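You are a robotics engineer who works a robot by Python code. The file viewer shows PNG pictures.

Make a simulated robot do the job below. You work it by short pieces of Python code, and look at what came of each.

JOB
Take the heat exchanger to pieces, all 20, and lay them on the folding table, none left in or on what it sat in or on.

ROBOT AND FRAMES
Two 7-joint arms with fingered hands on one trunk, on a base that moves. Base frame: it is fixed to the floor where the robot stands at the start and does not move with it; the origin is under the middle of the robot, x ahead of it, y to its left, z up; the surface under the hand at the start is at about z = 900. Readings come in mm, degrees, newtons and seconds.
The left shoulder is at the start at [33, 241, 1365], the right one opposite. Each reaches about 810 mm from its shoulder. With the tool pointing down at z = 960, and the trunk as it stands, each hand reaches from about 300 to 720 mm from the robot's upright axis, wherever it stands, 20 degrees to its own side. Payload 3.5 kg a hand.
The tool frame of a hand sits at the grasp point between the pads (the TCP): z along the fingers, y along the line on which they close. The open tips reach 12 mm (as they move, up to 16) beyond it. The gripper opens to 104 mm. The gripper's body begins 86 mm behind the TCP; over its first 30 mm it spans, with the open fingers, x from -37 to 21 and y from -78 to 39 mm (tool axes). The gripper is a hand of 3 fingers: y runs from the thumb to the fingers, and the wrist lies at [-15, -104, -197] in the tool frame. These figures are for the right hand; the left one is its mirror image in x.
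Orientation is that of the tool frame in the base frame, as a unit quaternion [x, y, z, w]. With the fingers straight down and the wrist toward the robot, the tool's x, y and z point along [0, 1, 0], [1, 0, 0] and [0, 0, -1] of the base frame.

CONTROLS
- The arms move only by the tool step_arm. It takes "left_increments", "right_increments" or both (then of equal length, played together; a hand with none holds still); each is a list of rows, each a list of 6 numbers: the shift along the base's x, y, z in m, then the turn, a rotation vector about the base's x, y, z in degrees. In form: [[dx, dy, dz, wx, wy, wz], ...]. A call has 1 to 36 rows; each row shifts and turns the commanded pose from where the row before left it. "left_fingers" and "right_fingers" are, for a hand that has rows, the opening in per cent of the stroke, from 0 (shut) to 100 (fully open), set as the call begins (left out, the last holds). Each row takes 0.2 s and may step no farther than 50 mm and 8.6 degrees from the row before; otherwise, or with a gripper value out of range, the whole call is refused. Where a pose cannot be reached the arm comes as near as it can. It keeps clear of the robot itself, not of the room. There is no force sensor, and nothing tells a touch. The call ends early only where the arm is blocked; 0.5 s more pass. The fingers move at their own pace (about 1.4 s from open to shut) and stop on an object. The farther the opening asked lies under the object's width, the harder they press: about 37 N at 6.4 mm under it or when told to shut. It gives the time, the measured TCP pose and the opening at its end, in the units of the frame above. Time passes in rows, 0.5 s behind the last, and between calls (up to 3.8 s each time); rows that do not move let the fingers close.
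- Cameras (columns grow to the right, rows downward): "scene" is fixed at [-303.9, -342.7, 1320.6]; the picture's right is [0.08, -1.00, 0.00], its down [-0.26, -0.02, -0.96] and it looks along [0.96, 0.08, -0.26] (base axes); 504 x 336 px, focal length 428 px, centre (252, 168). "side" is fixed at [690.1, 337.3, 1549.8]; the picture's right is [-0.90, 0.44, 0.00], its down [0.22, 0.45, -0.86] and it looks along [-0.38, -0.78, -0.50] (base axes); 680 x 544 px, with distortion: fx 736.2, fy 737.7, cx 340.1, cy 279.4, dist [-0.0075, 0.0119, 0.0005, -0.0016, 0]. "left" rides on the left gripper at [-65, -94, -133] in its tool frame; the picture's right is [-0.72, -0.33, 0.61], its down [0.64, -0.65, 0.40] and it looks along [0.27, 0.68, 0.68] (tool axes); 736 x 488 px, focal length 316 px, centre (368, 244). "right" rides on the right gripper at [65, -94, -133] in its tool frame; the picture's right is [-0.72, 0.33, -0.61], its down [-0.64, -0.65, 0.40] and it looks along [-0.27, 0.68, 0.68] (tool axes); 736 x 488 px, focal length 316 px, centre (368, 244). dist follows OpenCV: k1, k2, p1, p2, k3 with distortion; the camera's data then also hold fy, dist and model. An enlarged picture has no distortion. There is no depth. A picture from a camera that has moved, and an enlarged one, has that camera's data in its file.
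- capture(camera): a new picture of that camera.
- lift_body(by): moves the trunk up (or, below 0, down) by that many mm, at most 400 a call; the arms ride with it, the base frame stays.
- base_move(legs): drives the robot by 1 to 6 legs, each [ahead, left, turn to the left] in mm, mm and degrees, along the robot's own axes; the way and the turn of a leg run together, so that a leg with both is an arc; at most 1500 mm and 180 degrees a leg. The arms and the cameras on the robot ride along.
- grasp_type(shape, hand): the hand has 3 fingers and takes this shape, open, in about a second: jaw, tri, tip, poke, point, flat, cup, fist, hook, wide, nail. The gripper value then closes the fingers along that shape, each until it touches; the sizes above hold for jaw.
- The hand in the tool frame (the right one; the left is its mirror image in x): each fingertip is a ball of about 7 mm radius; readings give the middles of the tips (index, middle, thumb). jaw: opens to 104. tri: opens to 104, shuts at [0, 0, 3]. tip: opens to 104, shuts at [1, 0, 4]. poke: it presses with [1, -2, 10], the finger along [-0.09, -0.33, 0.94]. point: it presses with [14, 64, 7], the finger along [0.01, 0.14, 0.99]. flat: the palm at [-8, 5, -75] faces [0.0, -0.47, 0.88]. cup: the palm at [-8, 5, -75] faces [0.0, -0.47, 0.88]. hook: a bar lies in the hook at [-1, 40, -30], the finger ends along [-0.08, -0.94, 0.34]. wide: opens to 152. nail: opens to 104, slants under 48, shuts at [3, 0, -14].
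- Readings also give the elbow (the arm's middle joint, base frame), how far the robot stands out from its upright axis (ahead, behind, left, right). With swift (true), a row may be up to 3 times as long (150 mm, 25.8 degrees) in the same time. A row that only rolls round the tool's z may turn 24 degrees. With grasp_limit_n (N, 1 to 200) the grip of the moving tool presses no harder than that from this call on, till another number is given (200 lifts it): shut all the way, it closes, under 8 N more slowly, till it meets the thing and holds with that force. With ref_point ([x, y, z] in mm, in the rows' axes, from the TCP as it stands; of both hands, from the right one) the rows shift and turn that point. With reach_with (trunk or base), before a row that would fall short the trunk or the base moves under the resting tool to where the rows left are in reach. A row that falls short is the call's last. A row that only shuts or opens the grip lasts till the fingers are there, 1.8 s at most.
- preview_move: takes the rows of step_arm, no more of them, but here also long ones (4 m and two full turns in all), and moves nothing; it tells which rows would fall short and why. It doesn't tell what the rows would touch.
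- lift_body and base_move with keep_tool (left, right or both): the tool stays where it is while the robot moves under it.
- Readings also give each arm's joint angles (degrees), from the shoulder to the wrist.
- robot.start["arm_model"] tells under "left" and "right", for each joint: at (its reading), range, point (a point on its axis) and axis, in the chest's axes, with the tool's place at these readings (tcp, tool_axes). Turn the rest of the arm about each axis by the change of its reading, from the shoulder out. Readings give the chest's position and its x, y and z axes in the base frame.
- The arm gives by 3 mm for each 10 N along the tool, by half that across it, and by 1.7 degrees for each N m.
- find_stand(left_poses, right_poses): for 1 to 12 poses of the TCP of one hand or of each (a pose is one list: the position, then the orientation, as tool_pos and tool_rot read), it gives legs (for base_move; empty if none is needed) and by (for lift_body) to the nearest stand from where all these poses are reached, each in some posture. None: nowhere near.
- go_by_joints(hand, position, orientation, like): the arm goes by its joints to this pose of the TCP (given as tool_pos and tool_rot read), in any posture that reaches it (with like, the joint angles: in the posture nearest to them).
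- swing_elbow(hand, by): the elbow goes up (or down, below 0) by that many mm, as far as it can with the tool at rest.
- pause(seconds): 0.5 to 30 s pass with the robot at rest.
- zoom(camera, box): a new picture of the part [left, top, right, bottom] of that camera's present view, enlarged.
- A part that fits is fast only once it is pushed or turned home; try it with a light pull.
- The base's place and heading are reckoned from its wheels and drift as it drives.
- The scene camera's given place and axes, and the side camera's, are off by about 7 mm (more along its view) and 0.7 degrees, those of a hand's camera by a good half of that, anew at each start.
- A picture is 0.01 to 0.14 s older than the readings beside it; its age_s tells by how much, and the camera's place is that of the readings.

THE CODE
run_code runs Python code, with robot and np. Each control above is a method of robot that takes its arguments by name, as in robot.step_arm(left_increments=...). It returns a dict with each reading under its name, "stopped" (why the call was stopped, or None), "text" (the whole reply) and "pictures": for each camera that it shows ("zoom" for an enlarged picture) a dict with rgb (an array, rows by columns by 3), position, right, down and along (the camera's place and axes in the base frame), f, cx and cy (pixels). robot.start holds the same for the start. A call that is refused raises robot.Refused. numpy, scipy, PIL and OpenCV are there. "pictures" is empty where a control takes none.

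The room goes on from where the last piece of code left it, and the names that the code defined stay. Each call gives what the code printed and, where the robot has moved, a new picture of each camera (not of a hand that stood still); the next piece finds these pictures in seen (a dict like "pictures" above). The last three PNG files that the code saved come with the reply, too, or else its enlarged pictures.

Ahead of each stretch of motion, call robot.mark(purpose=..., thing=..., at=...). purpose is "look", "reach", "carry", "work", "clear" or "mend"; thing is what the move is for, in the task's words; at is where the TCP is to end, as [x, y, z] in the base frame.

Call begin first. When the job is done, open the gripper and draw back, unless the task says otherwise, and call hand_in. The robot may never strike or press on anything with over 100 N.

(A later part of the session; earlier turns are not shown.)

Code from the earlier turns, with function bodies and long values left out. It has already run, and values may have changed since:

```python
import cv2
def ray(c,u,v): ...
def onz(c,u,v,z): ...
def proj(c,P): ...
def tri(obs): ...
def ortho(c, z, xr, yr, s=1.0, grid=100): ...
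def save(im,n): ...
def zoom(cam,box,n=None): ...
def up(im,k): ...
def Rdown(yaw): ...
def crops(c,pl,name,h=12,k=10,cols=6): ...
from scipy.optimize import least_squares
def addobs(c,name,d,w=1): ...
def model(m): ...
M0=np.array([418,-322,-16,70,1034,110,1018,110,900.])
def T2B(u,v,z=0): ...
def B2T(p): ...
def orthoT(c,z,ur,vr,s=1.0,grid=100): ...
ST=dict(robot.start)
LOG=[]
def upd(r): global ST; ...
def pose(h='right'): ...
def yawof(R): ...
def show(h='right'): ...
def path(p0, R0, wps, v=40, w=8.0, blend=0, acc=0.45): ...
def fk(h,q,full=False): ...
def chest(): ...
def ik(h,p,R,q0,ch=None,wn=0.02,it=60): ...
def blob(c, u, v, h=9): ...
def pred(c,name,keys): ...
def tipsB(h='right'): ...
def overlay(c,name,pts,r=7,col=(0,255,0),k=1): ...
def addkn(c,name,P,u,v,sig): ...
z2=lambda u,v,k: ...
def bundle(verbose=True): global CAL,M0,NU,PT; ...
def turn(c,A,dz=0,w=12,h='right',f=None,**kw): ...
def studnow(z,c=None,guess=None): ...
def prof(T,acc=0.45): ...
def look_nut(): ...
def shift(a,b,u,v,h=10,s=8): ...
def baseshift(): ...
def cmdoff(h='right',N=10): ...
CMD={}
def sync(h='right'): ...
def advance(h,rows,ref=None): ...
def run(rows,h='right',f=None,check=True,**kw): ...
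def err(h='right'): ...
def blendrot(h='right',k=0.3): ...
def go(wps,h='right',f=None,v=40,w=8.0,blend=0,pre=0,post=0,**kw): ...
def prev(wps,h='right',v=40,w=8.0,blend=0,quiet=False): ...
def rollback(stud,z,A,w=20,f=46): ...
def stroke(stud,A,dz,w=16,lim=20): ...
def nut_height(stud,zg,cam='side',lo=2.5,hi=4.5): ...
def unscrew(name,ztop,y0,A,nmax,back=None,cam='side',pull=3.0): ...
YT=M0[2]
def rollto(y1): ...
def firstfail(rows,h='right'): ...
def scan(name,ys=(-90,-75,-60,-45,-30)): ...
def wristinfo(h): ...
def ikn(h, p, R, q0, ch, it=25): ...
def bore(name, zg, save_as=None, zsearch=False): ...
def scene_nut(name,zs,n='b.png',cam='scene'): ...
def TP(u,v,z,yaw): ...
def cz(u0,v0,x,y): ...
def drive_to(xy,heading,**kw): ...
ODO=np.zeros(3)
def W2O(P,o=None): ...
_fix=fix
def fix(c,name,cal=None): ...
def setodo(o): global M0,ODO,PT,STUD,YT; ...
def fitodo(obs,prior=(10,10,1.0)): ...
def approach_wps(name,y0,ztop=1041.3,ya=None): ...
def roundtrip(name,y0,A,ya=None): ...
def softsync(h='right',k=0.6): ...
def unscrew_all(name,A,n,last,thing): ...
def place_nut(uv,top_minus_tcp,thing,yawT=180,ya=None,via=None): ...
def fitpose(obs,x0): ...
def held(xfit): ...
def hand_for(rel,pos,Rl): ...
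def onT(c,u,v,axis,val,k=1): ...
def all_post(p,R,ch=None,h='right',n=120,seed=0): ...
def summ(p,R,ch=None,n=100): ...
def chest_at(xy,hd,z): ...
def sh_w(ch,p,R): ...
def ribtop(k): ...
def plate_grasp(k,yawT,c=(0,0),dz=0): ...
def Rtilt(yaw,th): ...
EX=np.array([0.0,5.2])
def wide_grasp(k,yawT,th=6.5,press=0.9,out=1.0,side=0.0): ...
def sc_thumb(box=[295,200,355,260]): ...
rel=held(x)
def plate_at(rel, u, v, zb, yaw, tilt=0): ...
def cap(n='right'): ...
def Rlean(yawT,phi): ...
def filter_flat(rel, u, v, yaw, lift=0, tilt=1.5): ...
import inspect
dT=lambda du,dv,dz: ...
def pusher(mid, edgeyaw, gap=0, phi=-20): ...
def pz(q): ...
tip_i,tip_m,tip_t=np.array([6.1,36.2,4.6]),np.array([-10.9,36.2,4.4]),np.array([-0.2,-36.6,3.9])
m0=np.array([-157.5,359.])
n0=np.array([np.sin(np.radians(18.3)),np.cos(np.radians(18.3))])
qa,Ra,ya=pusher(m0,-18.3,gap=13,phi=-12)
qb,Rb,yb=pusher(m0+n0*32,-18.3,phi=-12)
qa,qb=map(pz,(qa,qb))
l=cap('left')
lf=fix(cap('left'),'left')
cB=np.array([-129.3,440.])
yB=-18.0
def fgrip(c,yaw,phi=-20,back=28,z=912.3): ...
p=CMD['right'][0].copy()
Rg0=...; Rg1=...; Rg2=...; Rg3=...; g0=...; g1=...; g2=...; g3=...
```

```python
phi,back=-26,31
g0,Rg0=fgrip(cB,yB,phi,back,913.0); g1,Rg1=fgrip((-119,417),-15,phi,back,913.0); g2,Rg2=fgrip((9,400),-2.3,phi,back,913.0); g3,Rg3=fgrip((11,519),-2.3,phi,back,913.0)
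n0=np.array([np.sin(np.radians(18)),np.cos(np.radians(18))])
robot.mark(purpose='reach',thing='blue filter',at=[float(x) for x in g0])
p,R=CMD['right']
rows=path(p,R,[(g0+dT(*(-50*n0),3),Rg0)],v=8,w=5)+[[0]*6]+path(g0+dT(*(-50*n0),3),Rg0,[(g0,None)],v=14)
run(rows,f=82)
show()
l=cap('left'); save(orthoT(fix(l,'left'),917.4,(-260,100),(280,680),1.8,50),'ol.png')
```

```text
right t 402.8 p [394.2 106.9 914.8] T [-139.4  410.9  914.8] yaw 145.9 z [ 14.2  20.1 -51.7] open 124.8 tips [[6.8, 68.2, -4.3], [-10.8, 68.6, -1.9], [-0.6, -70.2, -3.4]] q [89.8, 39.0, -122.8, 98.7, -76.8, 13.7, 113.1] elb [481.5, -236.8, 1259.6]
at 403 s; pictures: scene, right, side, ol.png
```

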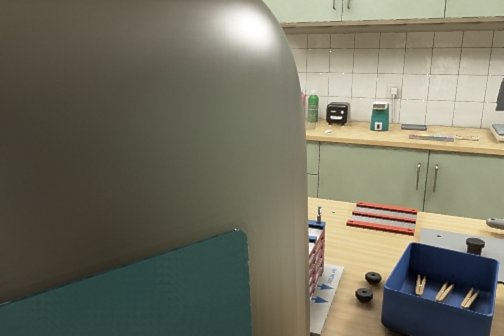

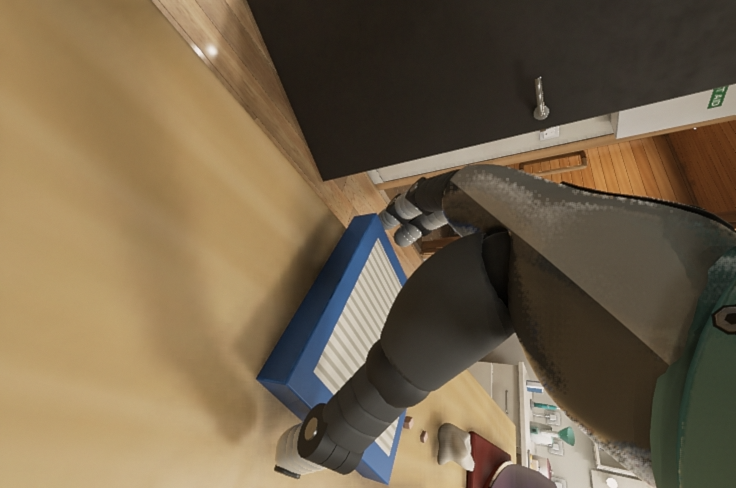

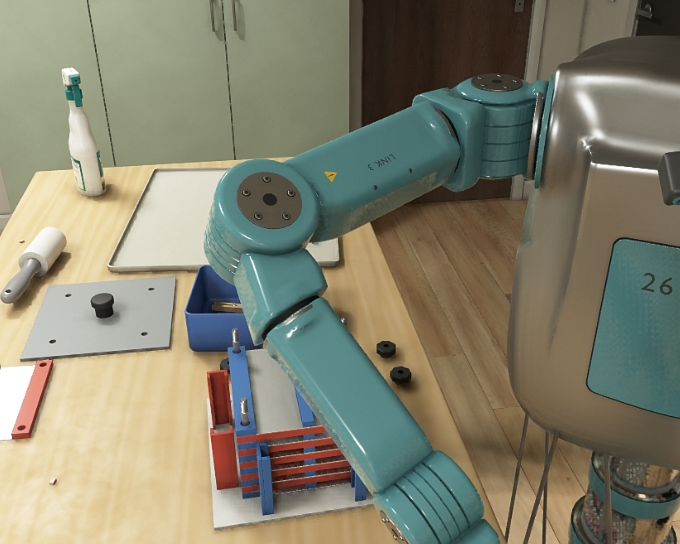

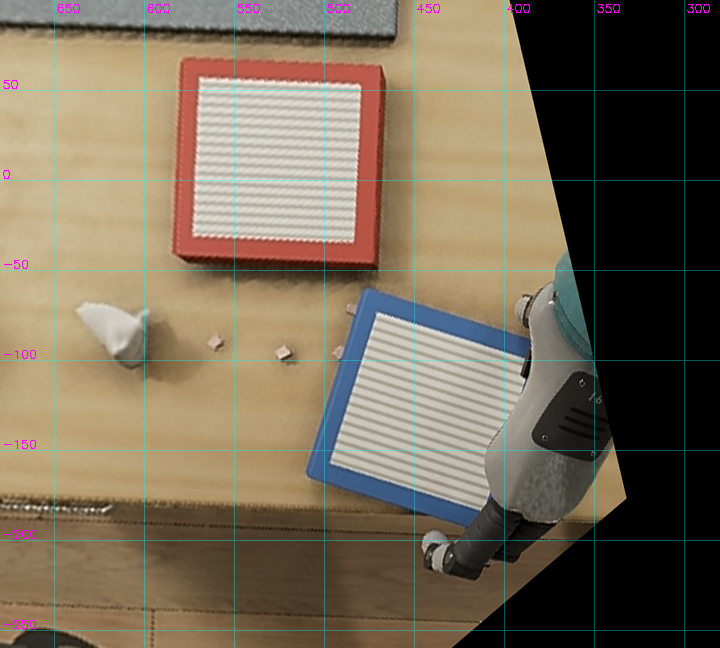

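```python
dz=np.array([0,0,-1.0])
go([(g0+dz,None)],f=69,v=5,post=2,grasp_limit_n=16)
show()
robot.mark(purpose='carry',thing='blue filter',at=[float(x) for x in g3])
go([(g1+dz,Rg1,10),(g2+dz,Rg2)],v=17,w=4,blend=8)
show()
l=cap('left'); save(orthoT(fix(l,'left'),917.4,(-200,130),(300,760),1.8,50),'ol.png')
```

```text
right t 403.9 p [394.  107.1 915.1] T [-139.7  411.   915.1] yaw 146.0 z [ 14.1  20.4 -51.7] open 110.4 tips [[6.1, 60.1, 2.2], [-11.4, 61.1, 2.4], [-0.3, -66.2, -0.7]] q [89.4, 39.2, -122.4, 98.7, -76.5, 13.7, 112.5] elb [483.1, -240.0, 1260.0]
right t 406.9 p [523.6  25.9 914.4] T [  7.4 369.2 914.4] yaw 161.8 z [  8.2  23.6 -51.6] open 107.1 tips [[5.5, 62.0, 2.6], [-11.9, 58.8, 3.5], [0.1, -62.0, -0.9]] q [73.5, 50.6, -95.8, 72.8, -47.4, 54.1, 52.3] elb [479.0, -298.5, 1216.2]
at 407 s; pictures: scene, right, side, ol.png
```

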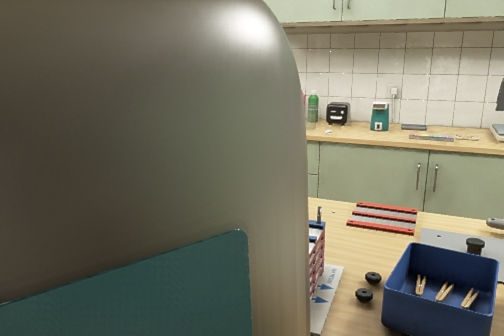

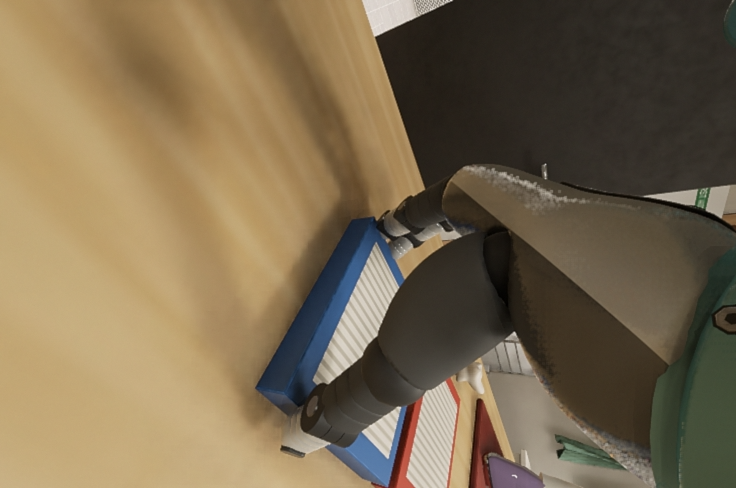

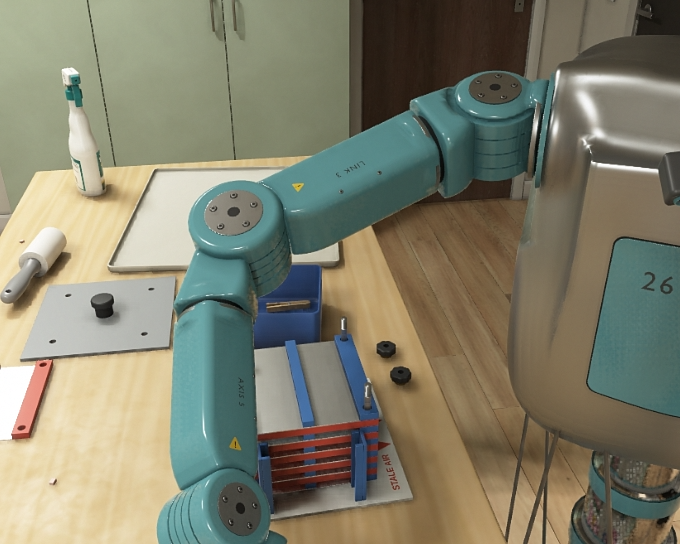

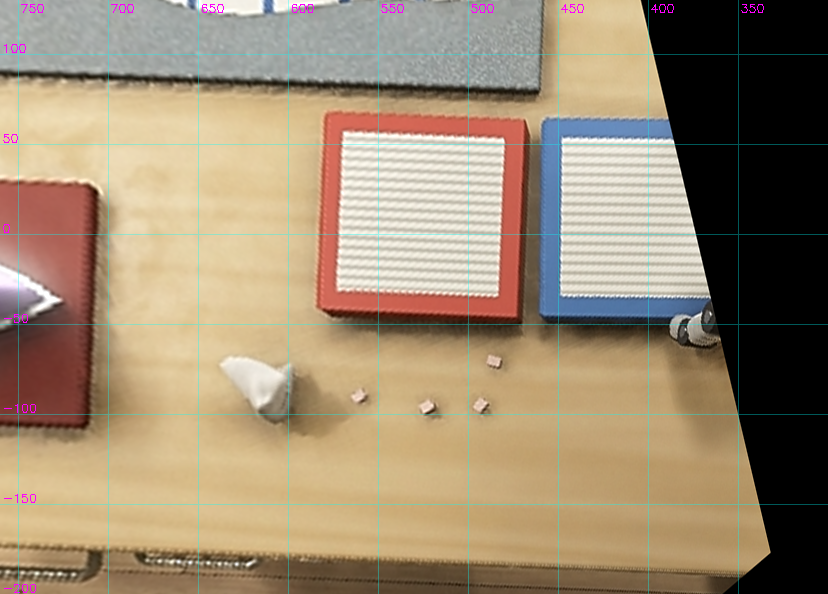

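```python
g3,Rg3=fgrip((12,515),-2.8,phi,back,912.0)
robot.mark(purpose='carry',thing='blue filter',at=[float(x) for x in g3])
p=CMD['right'][0].copy()
go([(p+dT(0.5,14,0),None,7),(g3,Rg3)],v=14,w=4)
show()
l=cap('left'); save(orthoT(fix(l,'left'),917.4,(-200,130),(300,760),1.8,50),'ol.png')
```

```text
right t 409.6 p [557.2 135.3 914.6] T [  9.2 483.6 914.6] yaw 161.3 z [  8.2  23.5 -51.6] open 107.4 tips [[5.5, 62.0, 2.6], [-11.9, 58.8, 3.5], [-0.4, -64.5, 0.0]] q [74.7, 17.2, -92.5, 18.6, -41.8, 72.6, 40.2] elb [431.7, -132.2, 1193.8]
at 410 s; pictures: scene, right, side, ol.png
```

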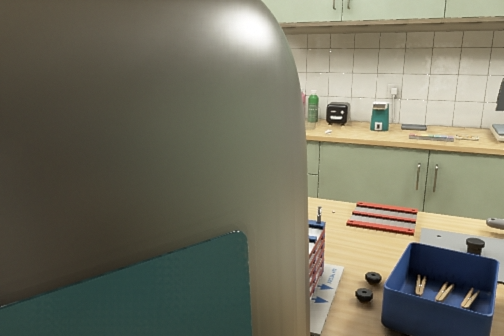

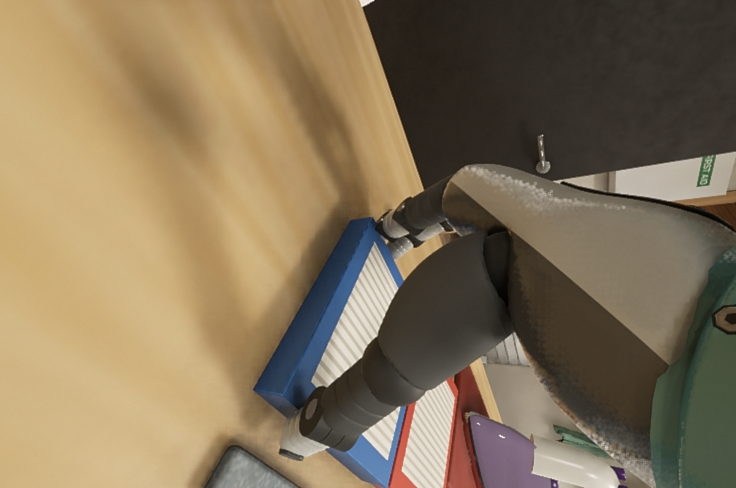

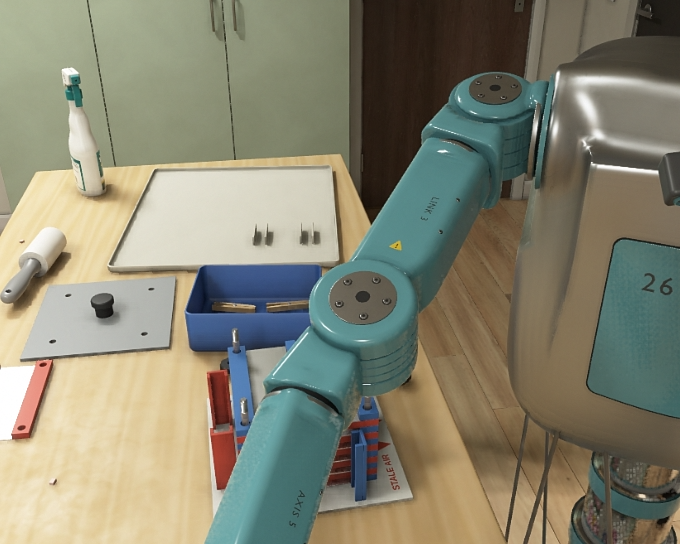

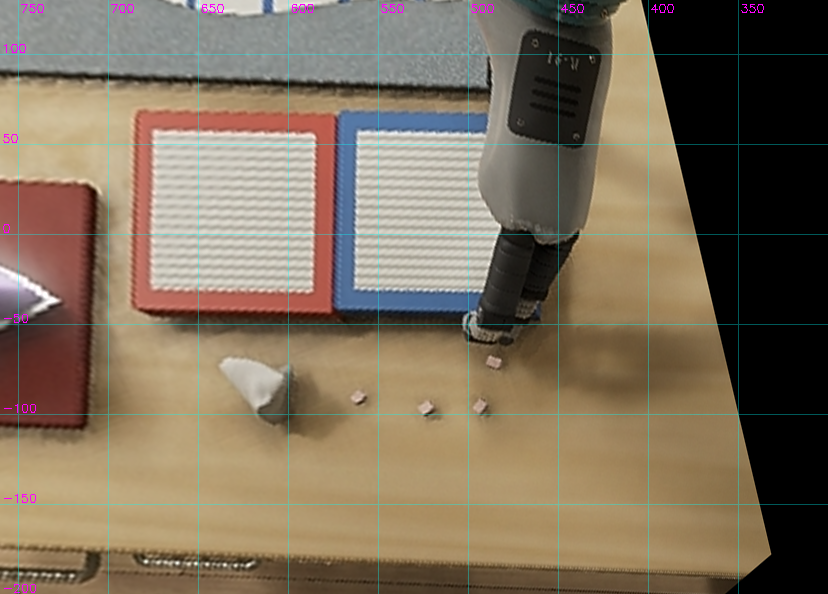

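```python
idx=[(i,r['clock'],list(r.get('pictures',{}).keys())) for i,r in enumerate(LOG) if r.get('pictures')]
print(len(LOG),idx[:5],idx[-5:])
print([k for k in robot.start['pictures']])
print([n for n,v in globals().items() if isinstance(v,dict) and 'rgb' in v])
print(ODO,M0)
s=cap('side')
save(orthoT(fix(s,'side'),902,(-260,560),(-480,200),1.3,50),'os.png')
```

```text
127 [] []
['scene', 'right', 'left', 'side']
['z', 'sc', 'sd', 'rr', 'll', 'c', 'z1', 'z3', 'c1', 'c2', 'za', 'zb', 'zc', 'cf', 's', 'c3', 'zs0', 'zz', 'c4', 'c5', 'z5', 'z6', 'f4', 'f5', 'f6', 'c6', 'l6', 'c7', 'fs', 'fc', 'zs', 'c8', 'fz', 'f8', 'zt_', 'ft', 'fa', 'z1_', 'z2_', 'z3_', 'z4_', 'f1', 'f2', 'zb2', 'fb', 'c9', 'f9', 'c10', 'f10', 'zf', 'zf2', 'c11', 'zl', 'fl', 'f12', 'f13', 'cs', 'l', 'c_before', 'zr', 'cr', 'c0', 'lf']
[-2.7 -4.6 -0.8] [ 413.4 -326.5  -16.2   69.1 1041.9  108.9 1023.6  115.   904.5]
at 410 s; pictures: os.png
```

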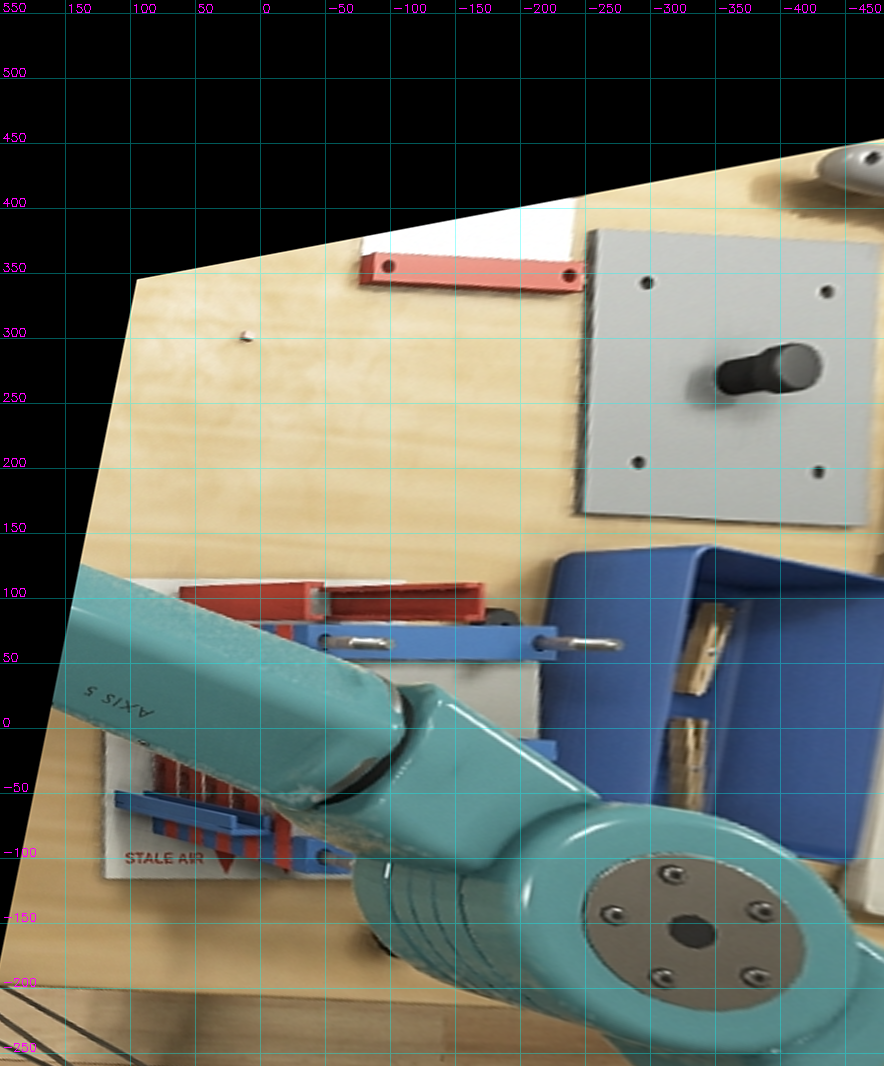

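```python
P0=robot.start['pictures']
ims=[]
for n in ['scene','left','right']:
    c_=_fix(P0[n],n)
    ims.append(orthoT(c_,902,(-230,570),(-260,500),1.3,50))
save(ims[0],'a.png'); save(ims[1],'b.png'); save(ims[2],'c.png')
```

```text
at 410 s; pictures: a.png, b.png, c.png
```

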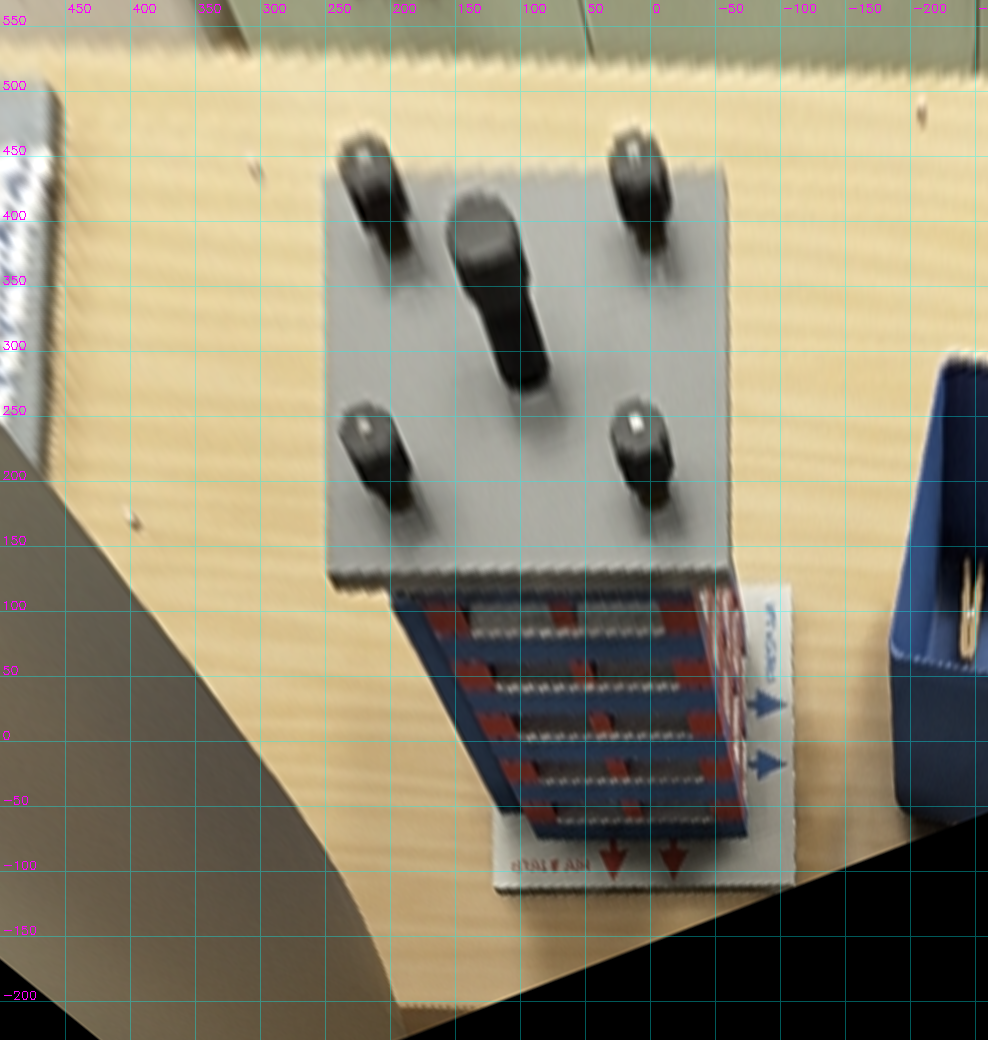

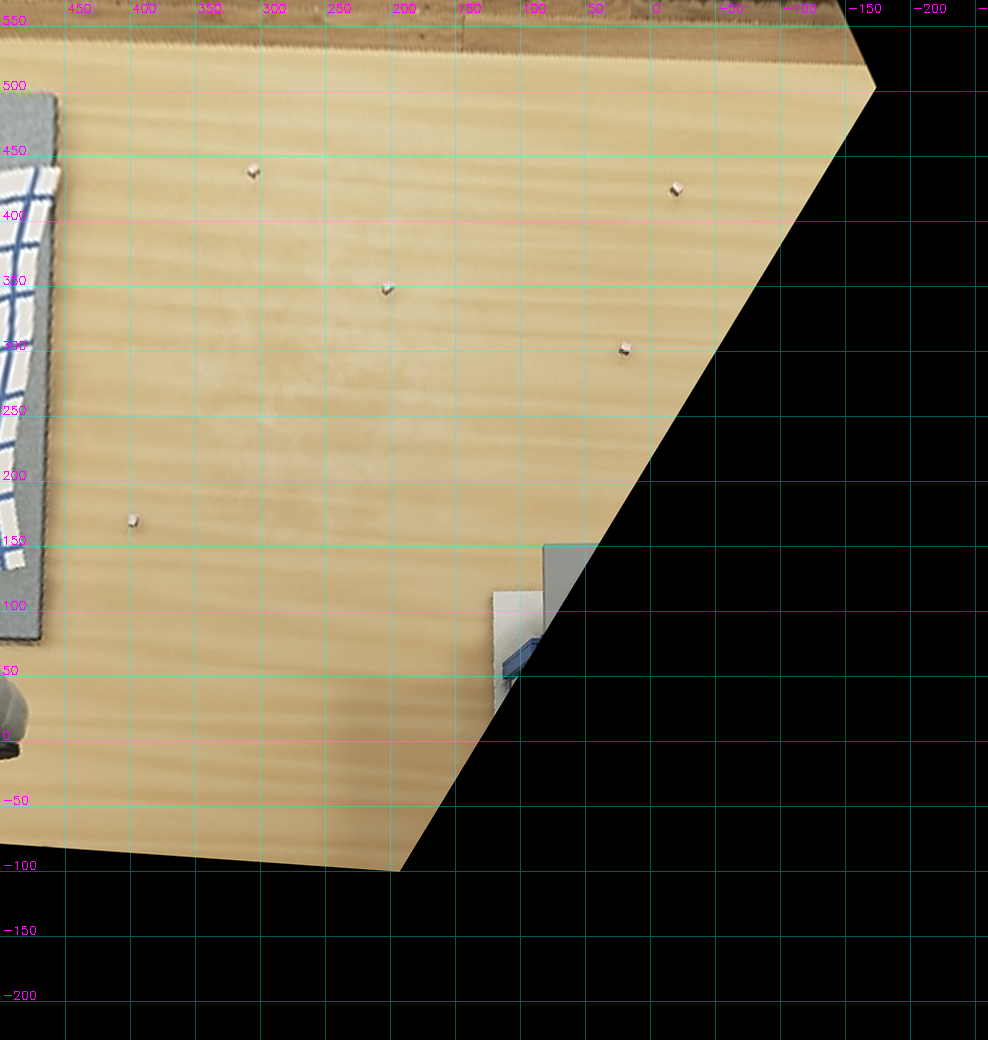

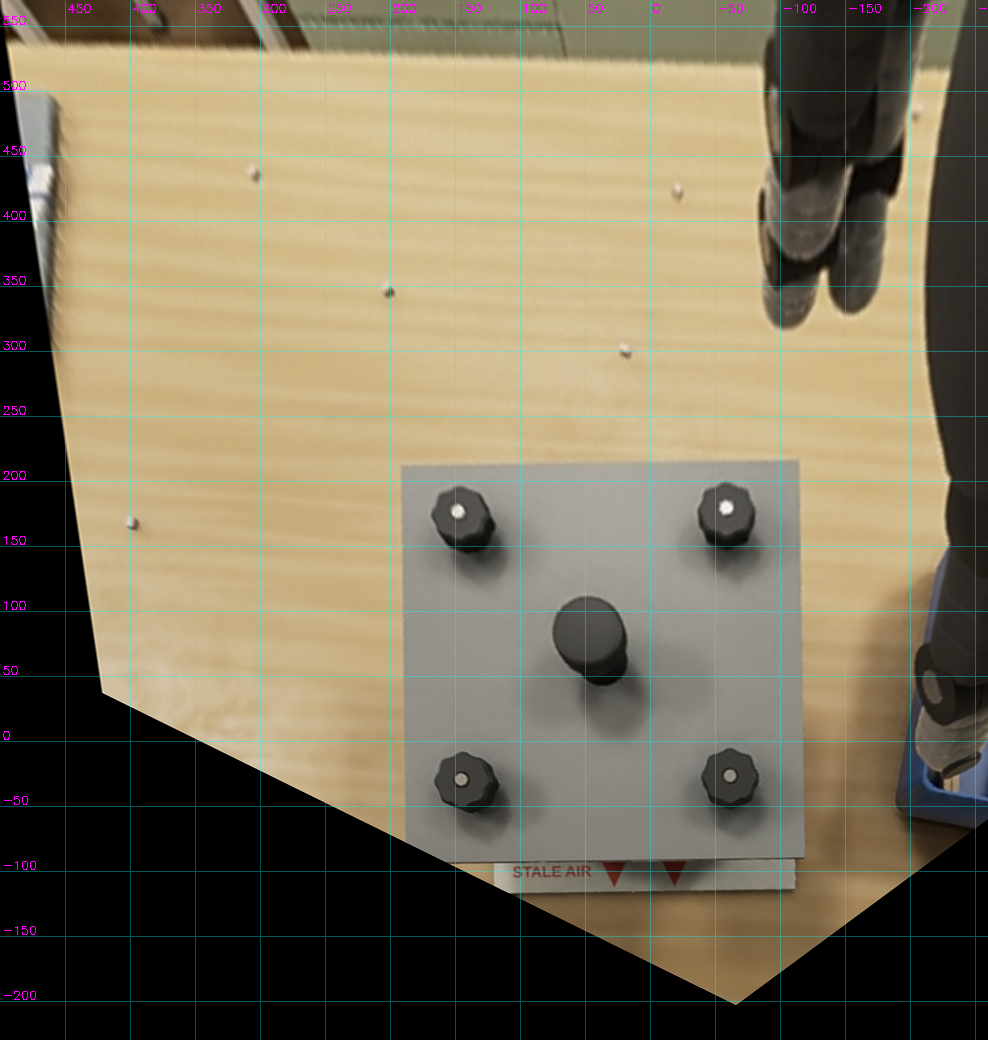

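```python
seenc=set()
for r in [robot.start]+LOG:
    k=(tuple(np.round(np.array(r['trunk travel left (down, up)'])/10)),) if 'trunk travel left (down, up)' in r else None
    if k and k not in seenc:
        seenc.add(k); print(r['trunk travel left (down, up)'],r['robot x, y, heading'],r['chest position'],r['chest axes'][2])
print([k for k in LOG[-1].keys()])
PL={2:(-103,376,180,-1.5),3:(398,356,0,-2.2),4:(64,374,90,-1.5),5:(416,185,0,-2.2),6:(74,208,180,-1),7:(416,10,0,-2.5),8:(231,367,90,-2.2),9:(243,190,90,-2),10:(212,16,90,-1.5),11:(249,-156,0,-2.7),12:(-112,210,180,-1)}
for k,(u,v,hy,y) in PL.items():
    q1,R1=plate_at(rel,u,v,905.0,hy-90+y,3.2)
    print(k,B2T(q1).round(1),round(yawof(R1)-YT,1),round(sh_w(chest(),q1,R1)[1]),round(sh_w(chest(),q1+[0,0,150],R1)[1]))
print(rel[0],rel[1].as_euler('xyz',degrees=True))
```

```text
[-459.0, 295.0] [0.6, 0.3, -0.2] [12.1, 0.1, 1365.3] [0.0355, 0.0, 0.9994]
[-507.0, 247.0] [0.6, 0.3, -0.2] [7.6, 0.3, 1412.3] [0.0211, -0.0001, 0.9998]
[-362.0, 392.0] [-14.1, -145.0, 44.4] [7.8, -125.1, 1268.6] [0.0586, 0.0571, 0.9966]
[-388.0, 366.0] [-14.1, -145.0, 44.4] [4.1, -128.7, 1293.3] [0.0488, 0.0478, 0.9977]
['stopped', 'text', 'clock', 'left_tool_pos', 'left_tool_rot', 'left_opening', 'left_shape', 'left_fingertips', 'left_joint angles', 'left_elbow', 'right_tool_pos', 'right_tool_rot', 'right_opening', 'right_shape', 'right_fingertips', 'right_joint angles', 'right_elbow', "right joints allow a turn about the tool's z of", 'trunk travel left (down, up)', 'robot x, y, heading', 'stands out', 'chest position', 'chest axes', 'pictures']
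2 [-66.7 373.3 914.9] 178.1 522 490
3 [361.8 359.1 914.9] -2.6 637 611
4 [ 61.3 337.7 914.9] 88.1 429 389
5 [379.8 188.1 914.9] -2.6 568 539
6 [110.3 205.6 914.9] 178.6 542 511
7 [379.8  13.3 914.9] -2.9 530 498
8 [227.9 330.8 914.9] 87.4 553 523
9 [240.  153.7 914.9] 87.6 513 480
10 [209.3 -20.3 914.9] 88.1 493 458
11 [ 212.8 -152.6  914.9] -3.1 399 356
12 [-75.7 207.6 914.9] 178.6 402 359
[-1.4 36.3  1.8] [174.6  -1.5 179.6]
at 410 s; pictures: none, as the robot has not moved
```

```python
q,R=wide_grasp(2,180); print(B2T(q),EX)
hov=q+[0,0,66]
p=CMD['right'][0].copy()
wps=[(p+dT(0,-6,34),None,18),(T2B(25,270,1078),Rlean(179,-8)),(hov,R)]
print(prev(wps,v=36,w=6,blend=35))
robot.mark(purpose='clear',thing='blue filter',at=[float(x) for x in hov])
go(wps,f=77,pre=2,v=38,w=6,blend=35,grasp_limit_n=200)
robot.mark(purpose='reach',thing='plate 2',at=[float(x) for x in q])
upd(robot.grasp_type(shape='jaw',hand='right'))
show()
l=cap('left'); save(orthoT(fix(l,'left'),917.4,(-200,130),(300,760),1.8,50),'ol.png')
```

```text
[  38.6    4.2 1006.9] [0.  5.2]
18 every row is in reach
True
right t 415.5 p [ 451.5 -332.6 1072.5] T [  38.2    4.8 1072.5] yaw 164.0 z [ -5.7   1.5 -57. ] open 97.3 tips [[5.5, 59.7, 3.1], [-11.4, 60.4, 3.7], [0.5, -59.6, 2.2]] q [99.3, 104.6, -100.4, 106.3, -54.3, 104.9, 66.1] elb [362.6, -532.7, 1281.9]
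at 416 s; pictures: scene, right, side, ol.png
```

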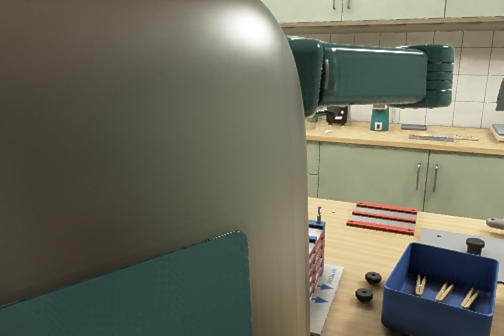

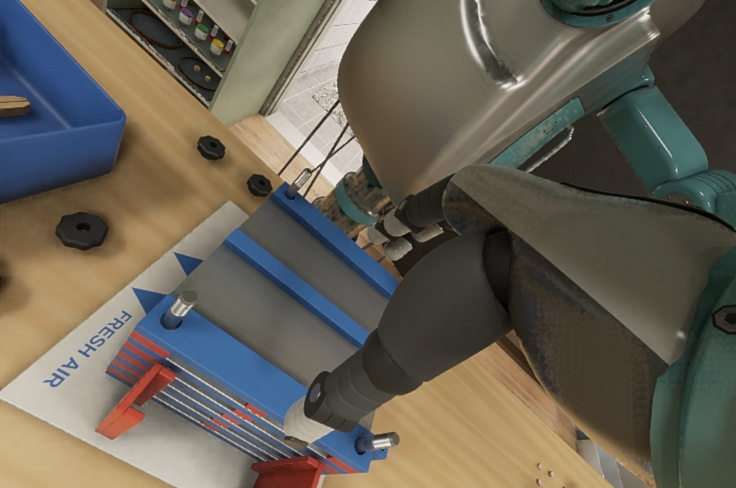

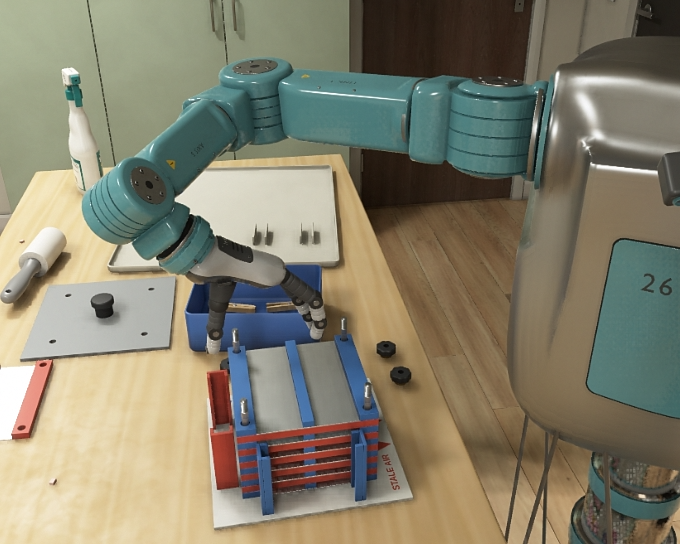

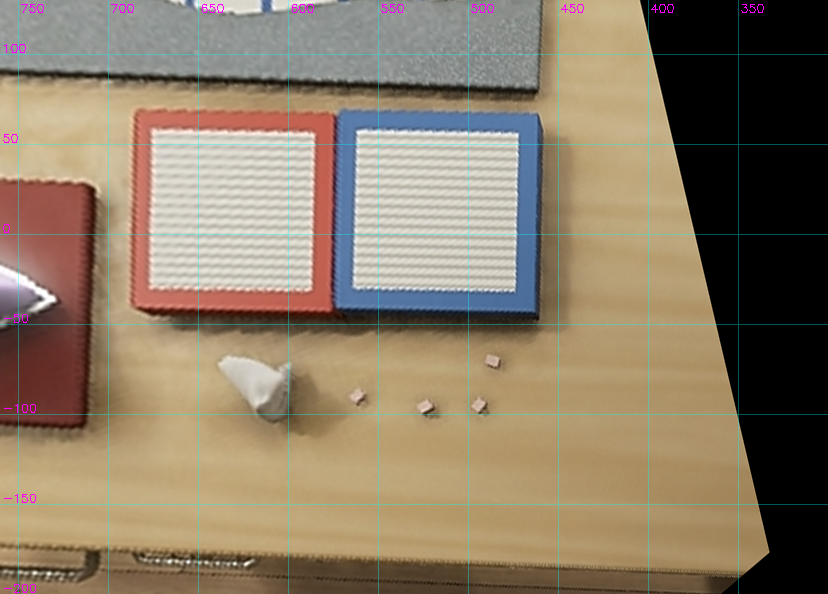

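```python
bR=fix(cap('right'),'right'); bL=fix(cap('left'),'left'); pb,Rb_=pose()
x,y,h=ST['robot x, y, heading']; d=dT(4,160,0)
robot.mark(purpose='reach',thing='plate 2',at=[float(v) for v in q])
r=drive_to([x+d[0],y+d[1]],h,keep_tool='right')
print(r['text'][:400]); sync('right'); sync('left'); show(); print(ST['robot x, y, heading'],ST['chest position'])
aR=fix(cap('right'),'right'); aL=fix(cap('left'),'left')
save(aL['rgb'],'l.png')
```

```text
leg [141.3599130542485, 75.05581244177768, 0.0]
clock: 422.1
left_tool_pos: [433.3, 354.2, 1252.1]
left_tool_rot: [0.388, 0.922, 0.0, -0.001]
left_opening: 103.7
left_shape: jaw
left_fingertips: [[-5.5, 56.7, 2.6], [11.2, 58.9, 3.6], [0.3, -58.6, 2.0]]
left_joint angles: [84.8, -7.4, -43.7, 79.3, 27.0, -115.1, 50.3]
left_elbow: [152.5, 371.7, 1268.0]
right_tool_pos: [449.4, -338.3, 1073.7]
right_tool_rot: [-0.6, 0.798, 0.039, -0.032]
right_open
right t 422.1 p [ 449.4 -338.3 1073.7] T [  37.8   -1.3 1073.7] yaw 163.9 z [ -5.6   1.4 -57. ] open 96.8 tips [[5.5, 59.7, 3.1], [-11.1, 59.0, 4.3], [0.5, -59.6, 2.2]] q [91.6, 126.0, -95.7, 103.5, -63.0, 115.9, 42.5] elb [306.5, -434.7, 1295.4]
[33.1, 1.8, 44.1] [52.8, 20.8, 1294.7]
at 426 s; pictures: scene, right, left, side, l.png
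```

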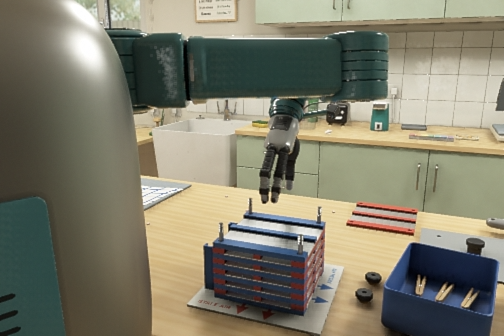

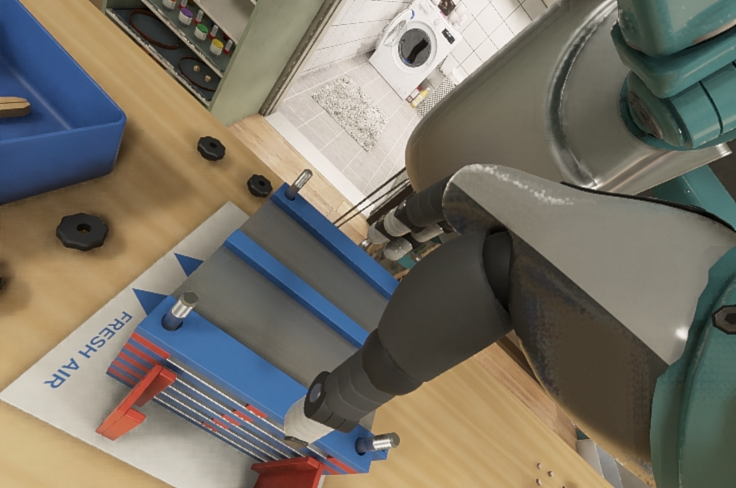

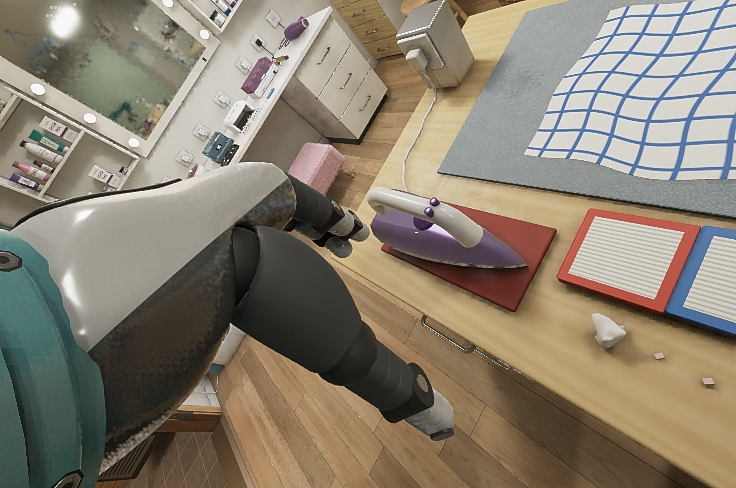

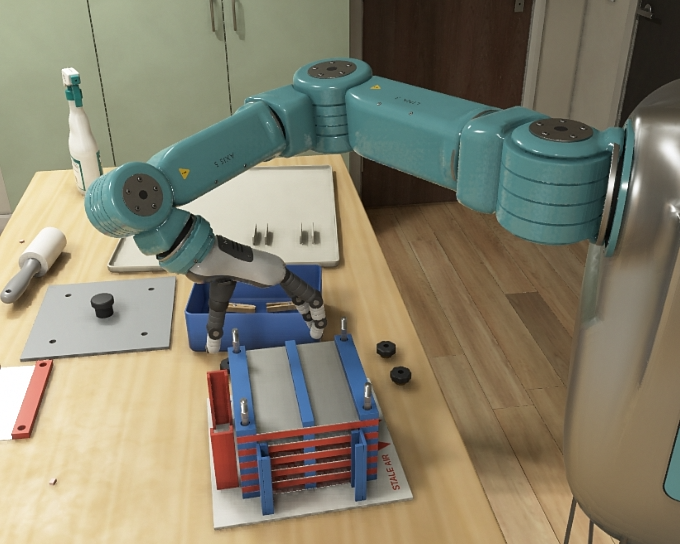

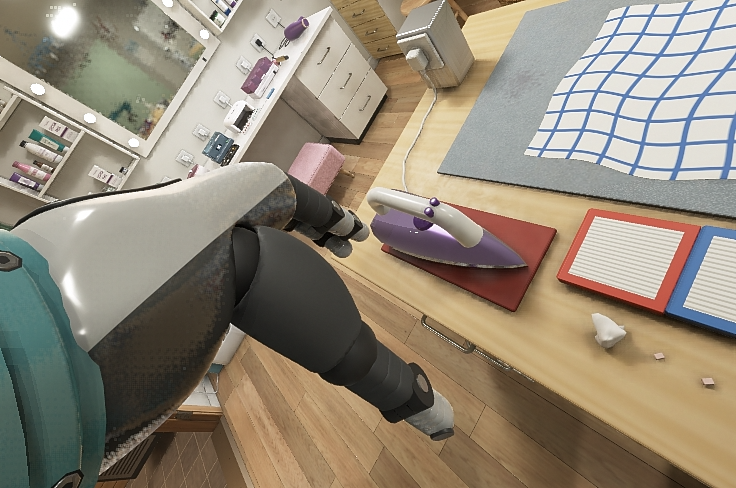

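```python
def match(c0,c1,u,v,z,h=30,s=3.0,m=14):
    a=cv2.cvtColor(orthoT(c0,z,(u-h,u+h),(v-h,v+h),s,0),cv2.COLOR_RGB2GRAY).astype(np.float32)
    b=cv2.cvtColor(orthoT(c1,z,(u-h-m,u+h+m),(v-h-m,v+h+m),s,0),cv2.COLOR_RGB2GRAY).astype(np.float32)
    r=cv2.matchTemplate(b,a,cv2.TM_CCOEFF_NORMED); i,j=np.unravel_index(r.argmax(),r.shape)
    def sub(x0,x1,x2): return 0.5*(x0-x2)/(x0-2*x1+x2)
    di=sub(r[i-1,j],r[i,j],r[i+1,j]) if 0<i<r.shape[0]-1 else 0; dj=sub(r[i,j-1],r[i,j],r[i,j+1]) if 0<j<r.shape[1]-1 else 0
    return np.array([m-(i+di)/s,m-(j+dj)/s]),r.max()
D=[]
for c0_,c1_,u,v,z in [(bR,aR,60,-95,904.5),(bR,aR,10,-161,915),(bR,aR,-157,-130,915),(bR,aR,-110,-105,904.5),(bR,aR,69,-64,1009.6),(bR,aR,-69,-64,1009.6),(bL,aL,180,650,907),(bL,aL,250,750,907),(bL,aL,300,850,907),(bL,aL,50,670,917.4),(bL,aL,-30,580,917.4),(bL,aL,-90,545,903)]:
    d,sc_=match(c0_,c1_,u,v,z,h=22 if z>1000 else 30); D.append((u,v,*d,sc_)); print(u,v,d.round(2),round(float(sc_),3))
```

```text
60 -95 [-0.5 -5.2] 0.989
10 -161 [-0.8 -5.2] 0.996
-157 -130 [-1.  -4.7] 0.995
-110 -105 [-0.8 -4.7] 0.968
69 -64 [-0.7 -5.4] 0.978
-69 -64 [-1.1 -4.8] 0.936
180 650 [ 0.6 -7.2] 0.978
250 750 [ 0.6 -7.9] 0.959
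300 850 [ 0.9 -8.6] 0.849
50 670 [ 1.1 -5.4] 0.948
-30 580 [ 0.8 -5.2] 0.983
-90 545 [ 0.2 -4.7] 0.814
at 426 s; pictures: none, as the robot has not moved
```

```python
d=dT(-0.6,-5.0,0); setodo(ODO+[d[0],d[1],-0.12]); print(ODO,YT,B2T(pose()[0]))
def rods(z=1041.9): return {(a,b):T2B(EX[0]+69.1*a,EX[1]+69.1*b,z) for a in(-1,1) for b in(-1,1)}
def rodcrops(name='right',z=1041.9,fn='rc.png',h=12,k=10):
    c=cap(name); cf=fix(c,name); pl=[]
    for key,P in rods(z).items():
        u,v=proj(cf,P)
        if 0<u<c['rgb'].shape[1] and 0<v<c['rgb'].shape[0]: pl.append((str(key),u,v))
    return c,cf,pl,crops(c,pl,fn,h=h,k=k,cols=4)
o=[rodcrops(n,fn=None)[3] for n in('right','side','scene')]
save(np.vstack(o),'rc.png')
```

```text
[-4.7 -9.3 -0.9] -16.321594085493064 [  38.4    3.8 1073.7]
at 428 s; pictures: rc.png
```

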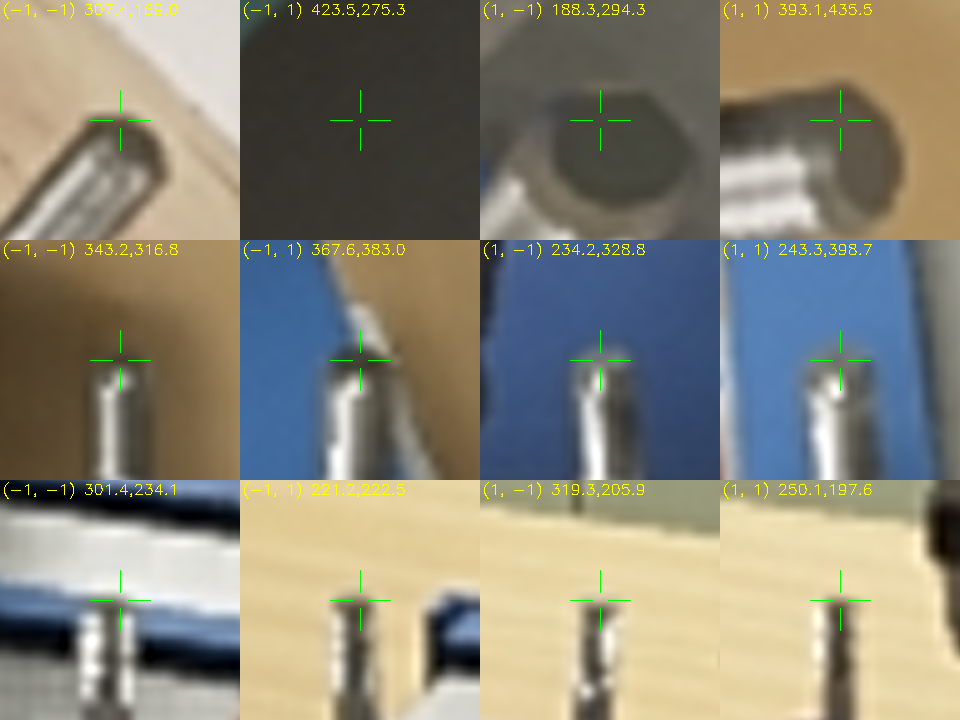

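```python
def offs(cf,obs,z=1041.9):
    def res(x): return np.concatenate([proj(cf,rods(z)[k]+dT(*x))-[u,v] for k,u,v in obs])
    s=least_squares(res,[0,0,0]); print('offset T',s.x.round(2),'rms',np.sqrt(np.mean(s.fun**2)).round(2)); return s.x
cf=fix(cap('right'),'right')
offs(cf,[((1,-1),190.4,297.2),((1,1),396.3,439.3),((-1,-1),308.9,171.0)])
zr=zoom('right',[100,150,420,488],'zr.png')
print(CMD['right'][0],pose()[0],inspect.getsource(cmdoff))
```

```text
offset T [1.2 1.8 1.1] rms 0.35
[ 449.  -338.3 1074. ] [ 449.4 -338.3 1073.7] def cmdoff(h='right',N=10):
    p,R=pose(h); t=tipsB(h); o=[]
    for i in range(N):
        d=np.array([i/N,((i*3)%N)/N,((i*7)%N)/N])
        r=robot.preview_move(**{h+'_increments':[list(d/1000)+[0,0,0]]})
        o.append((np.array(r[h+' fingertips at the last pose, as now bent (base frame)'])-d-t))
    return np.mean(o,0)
at 431 s; pictures: zr.png
```

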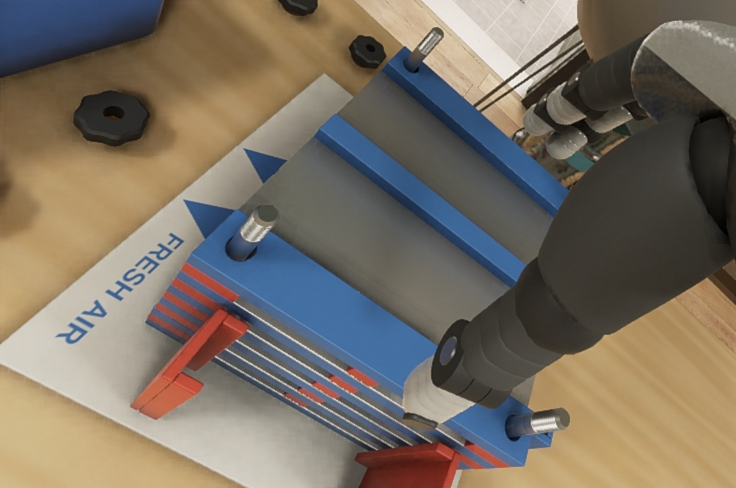

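```python
EX=np.array([0.8,6.4])
q,R=wide_grasp(2,180)
robot.mark(purpose='reach',thing='plate 2',at=[float(v) for v in q])
go([(q+[0,0,34],R),(q+[0,0,6],None,12),(q,None,6)],f=97,v=20,blend=6)
show(); print([B2T(t).round(1) for t in tipsB()])
zoom('side',[180,270,400,470],'z0.png')
run([[0]*6]*3,f=75,grasp_limit_n=200)
show(); print([B2T(t).round(1) for t in tipsB()])
zoom('side',[180,270,400,470],'z1.png'); zoom('right',[100,150,480,488],'zr.png')
```

```text
right t 432.6 p [ 450.5 -336.8 1006.6] T [  39.     5.6 1006.6] yaw 163.9 z [ -6.2   2.  -56.9] open 98.0 tips [[6.2, 57.1, 2.8], [-10.7, 58.3, 3.7], [-0.2, -58.1, 1.4]] q [79.2, 120.3, -104.1, 99.5, -61.3, 98.3, 33.3] elb [335.5, -423.3, 1319.3]
[array([ -18. ,   -0.8, 1010.3]), array([ -19.3,   16.1, 1009.6]), array([ 96.6,   6. , 998.6])]
right t 434.0 p [ 450.1 -336.6 1007.1] T [  38.6    5.7 1007.1] yaw 163.9 z [ -6.6   2.1 -56.9] open 88.5 tips [[5.9, 47.9, 3.5], [-11.3, 47.7, 3.8], [-0.1, -47.4, 5.1]] q [79.2, 120.2, -104.2, 99.3, -61.1, 98.5, 33.1] elb [336.4, -425.3, 1317.8]
[array([  -9.4,   -0.4, 1009.4]), array([  -9.3,   16.8, 1009.1]), array([ 85. ,   5.9, 996.3])]
at 434 s; pictures: scene, right, side, z0.png, z1.png, zr.png
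```

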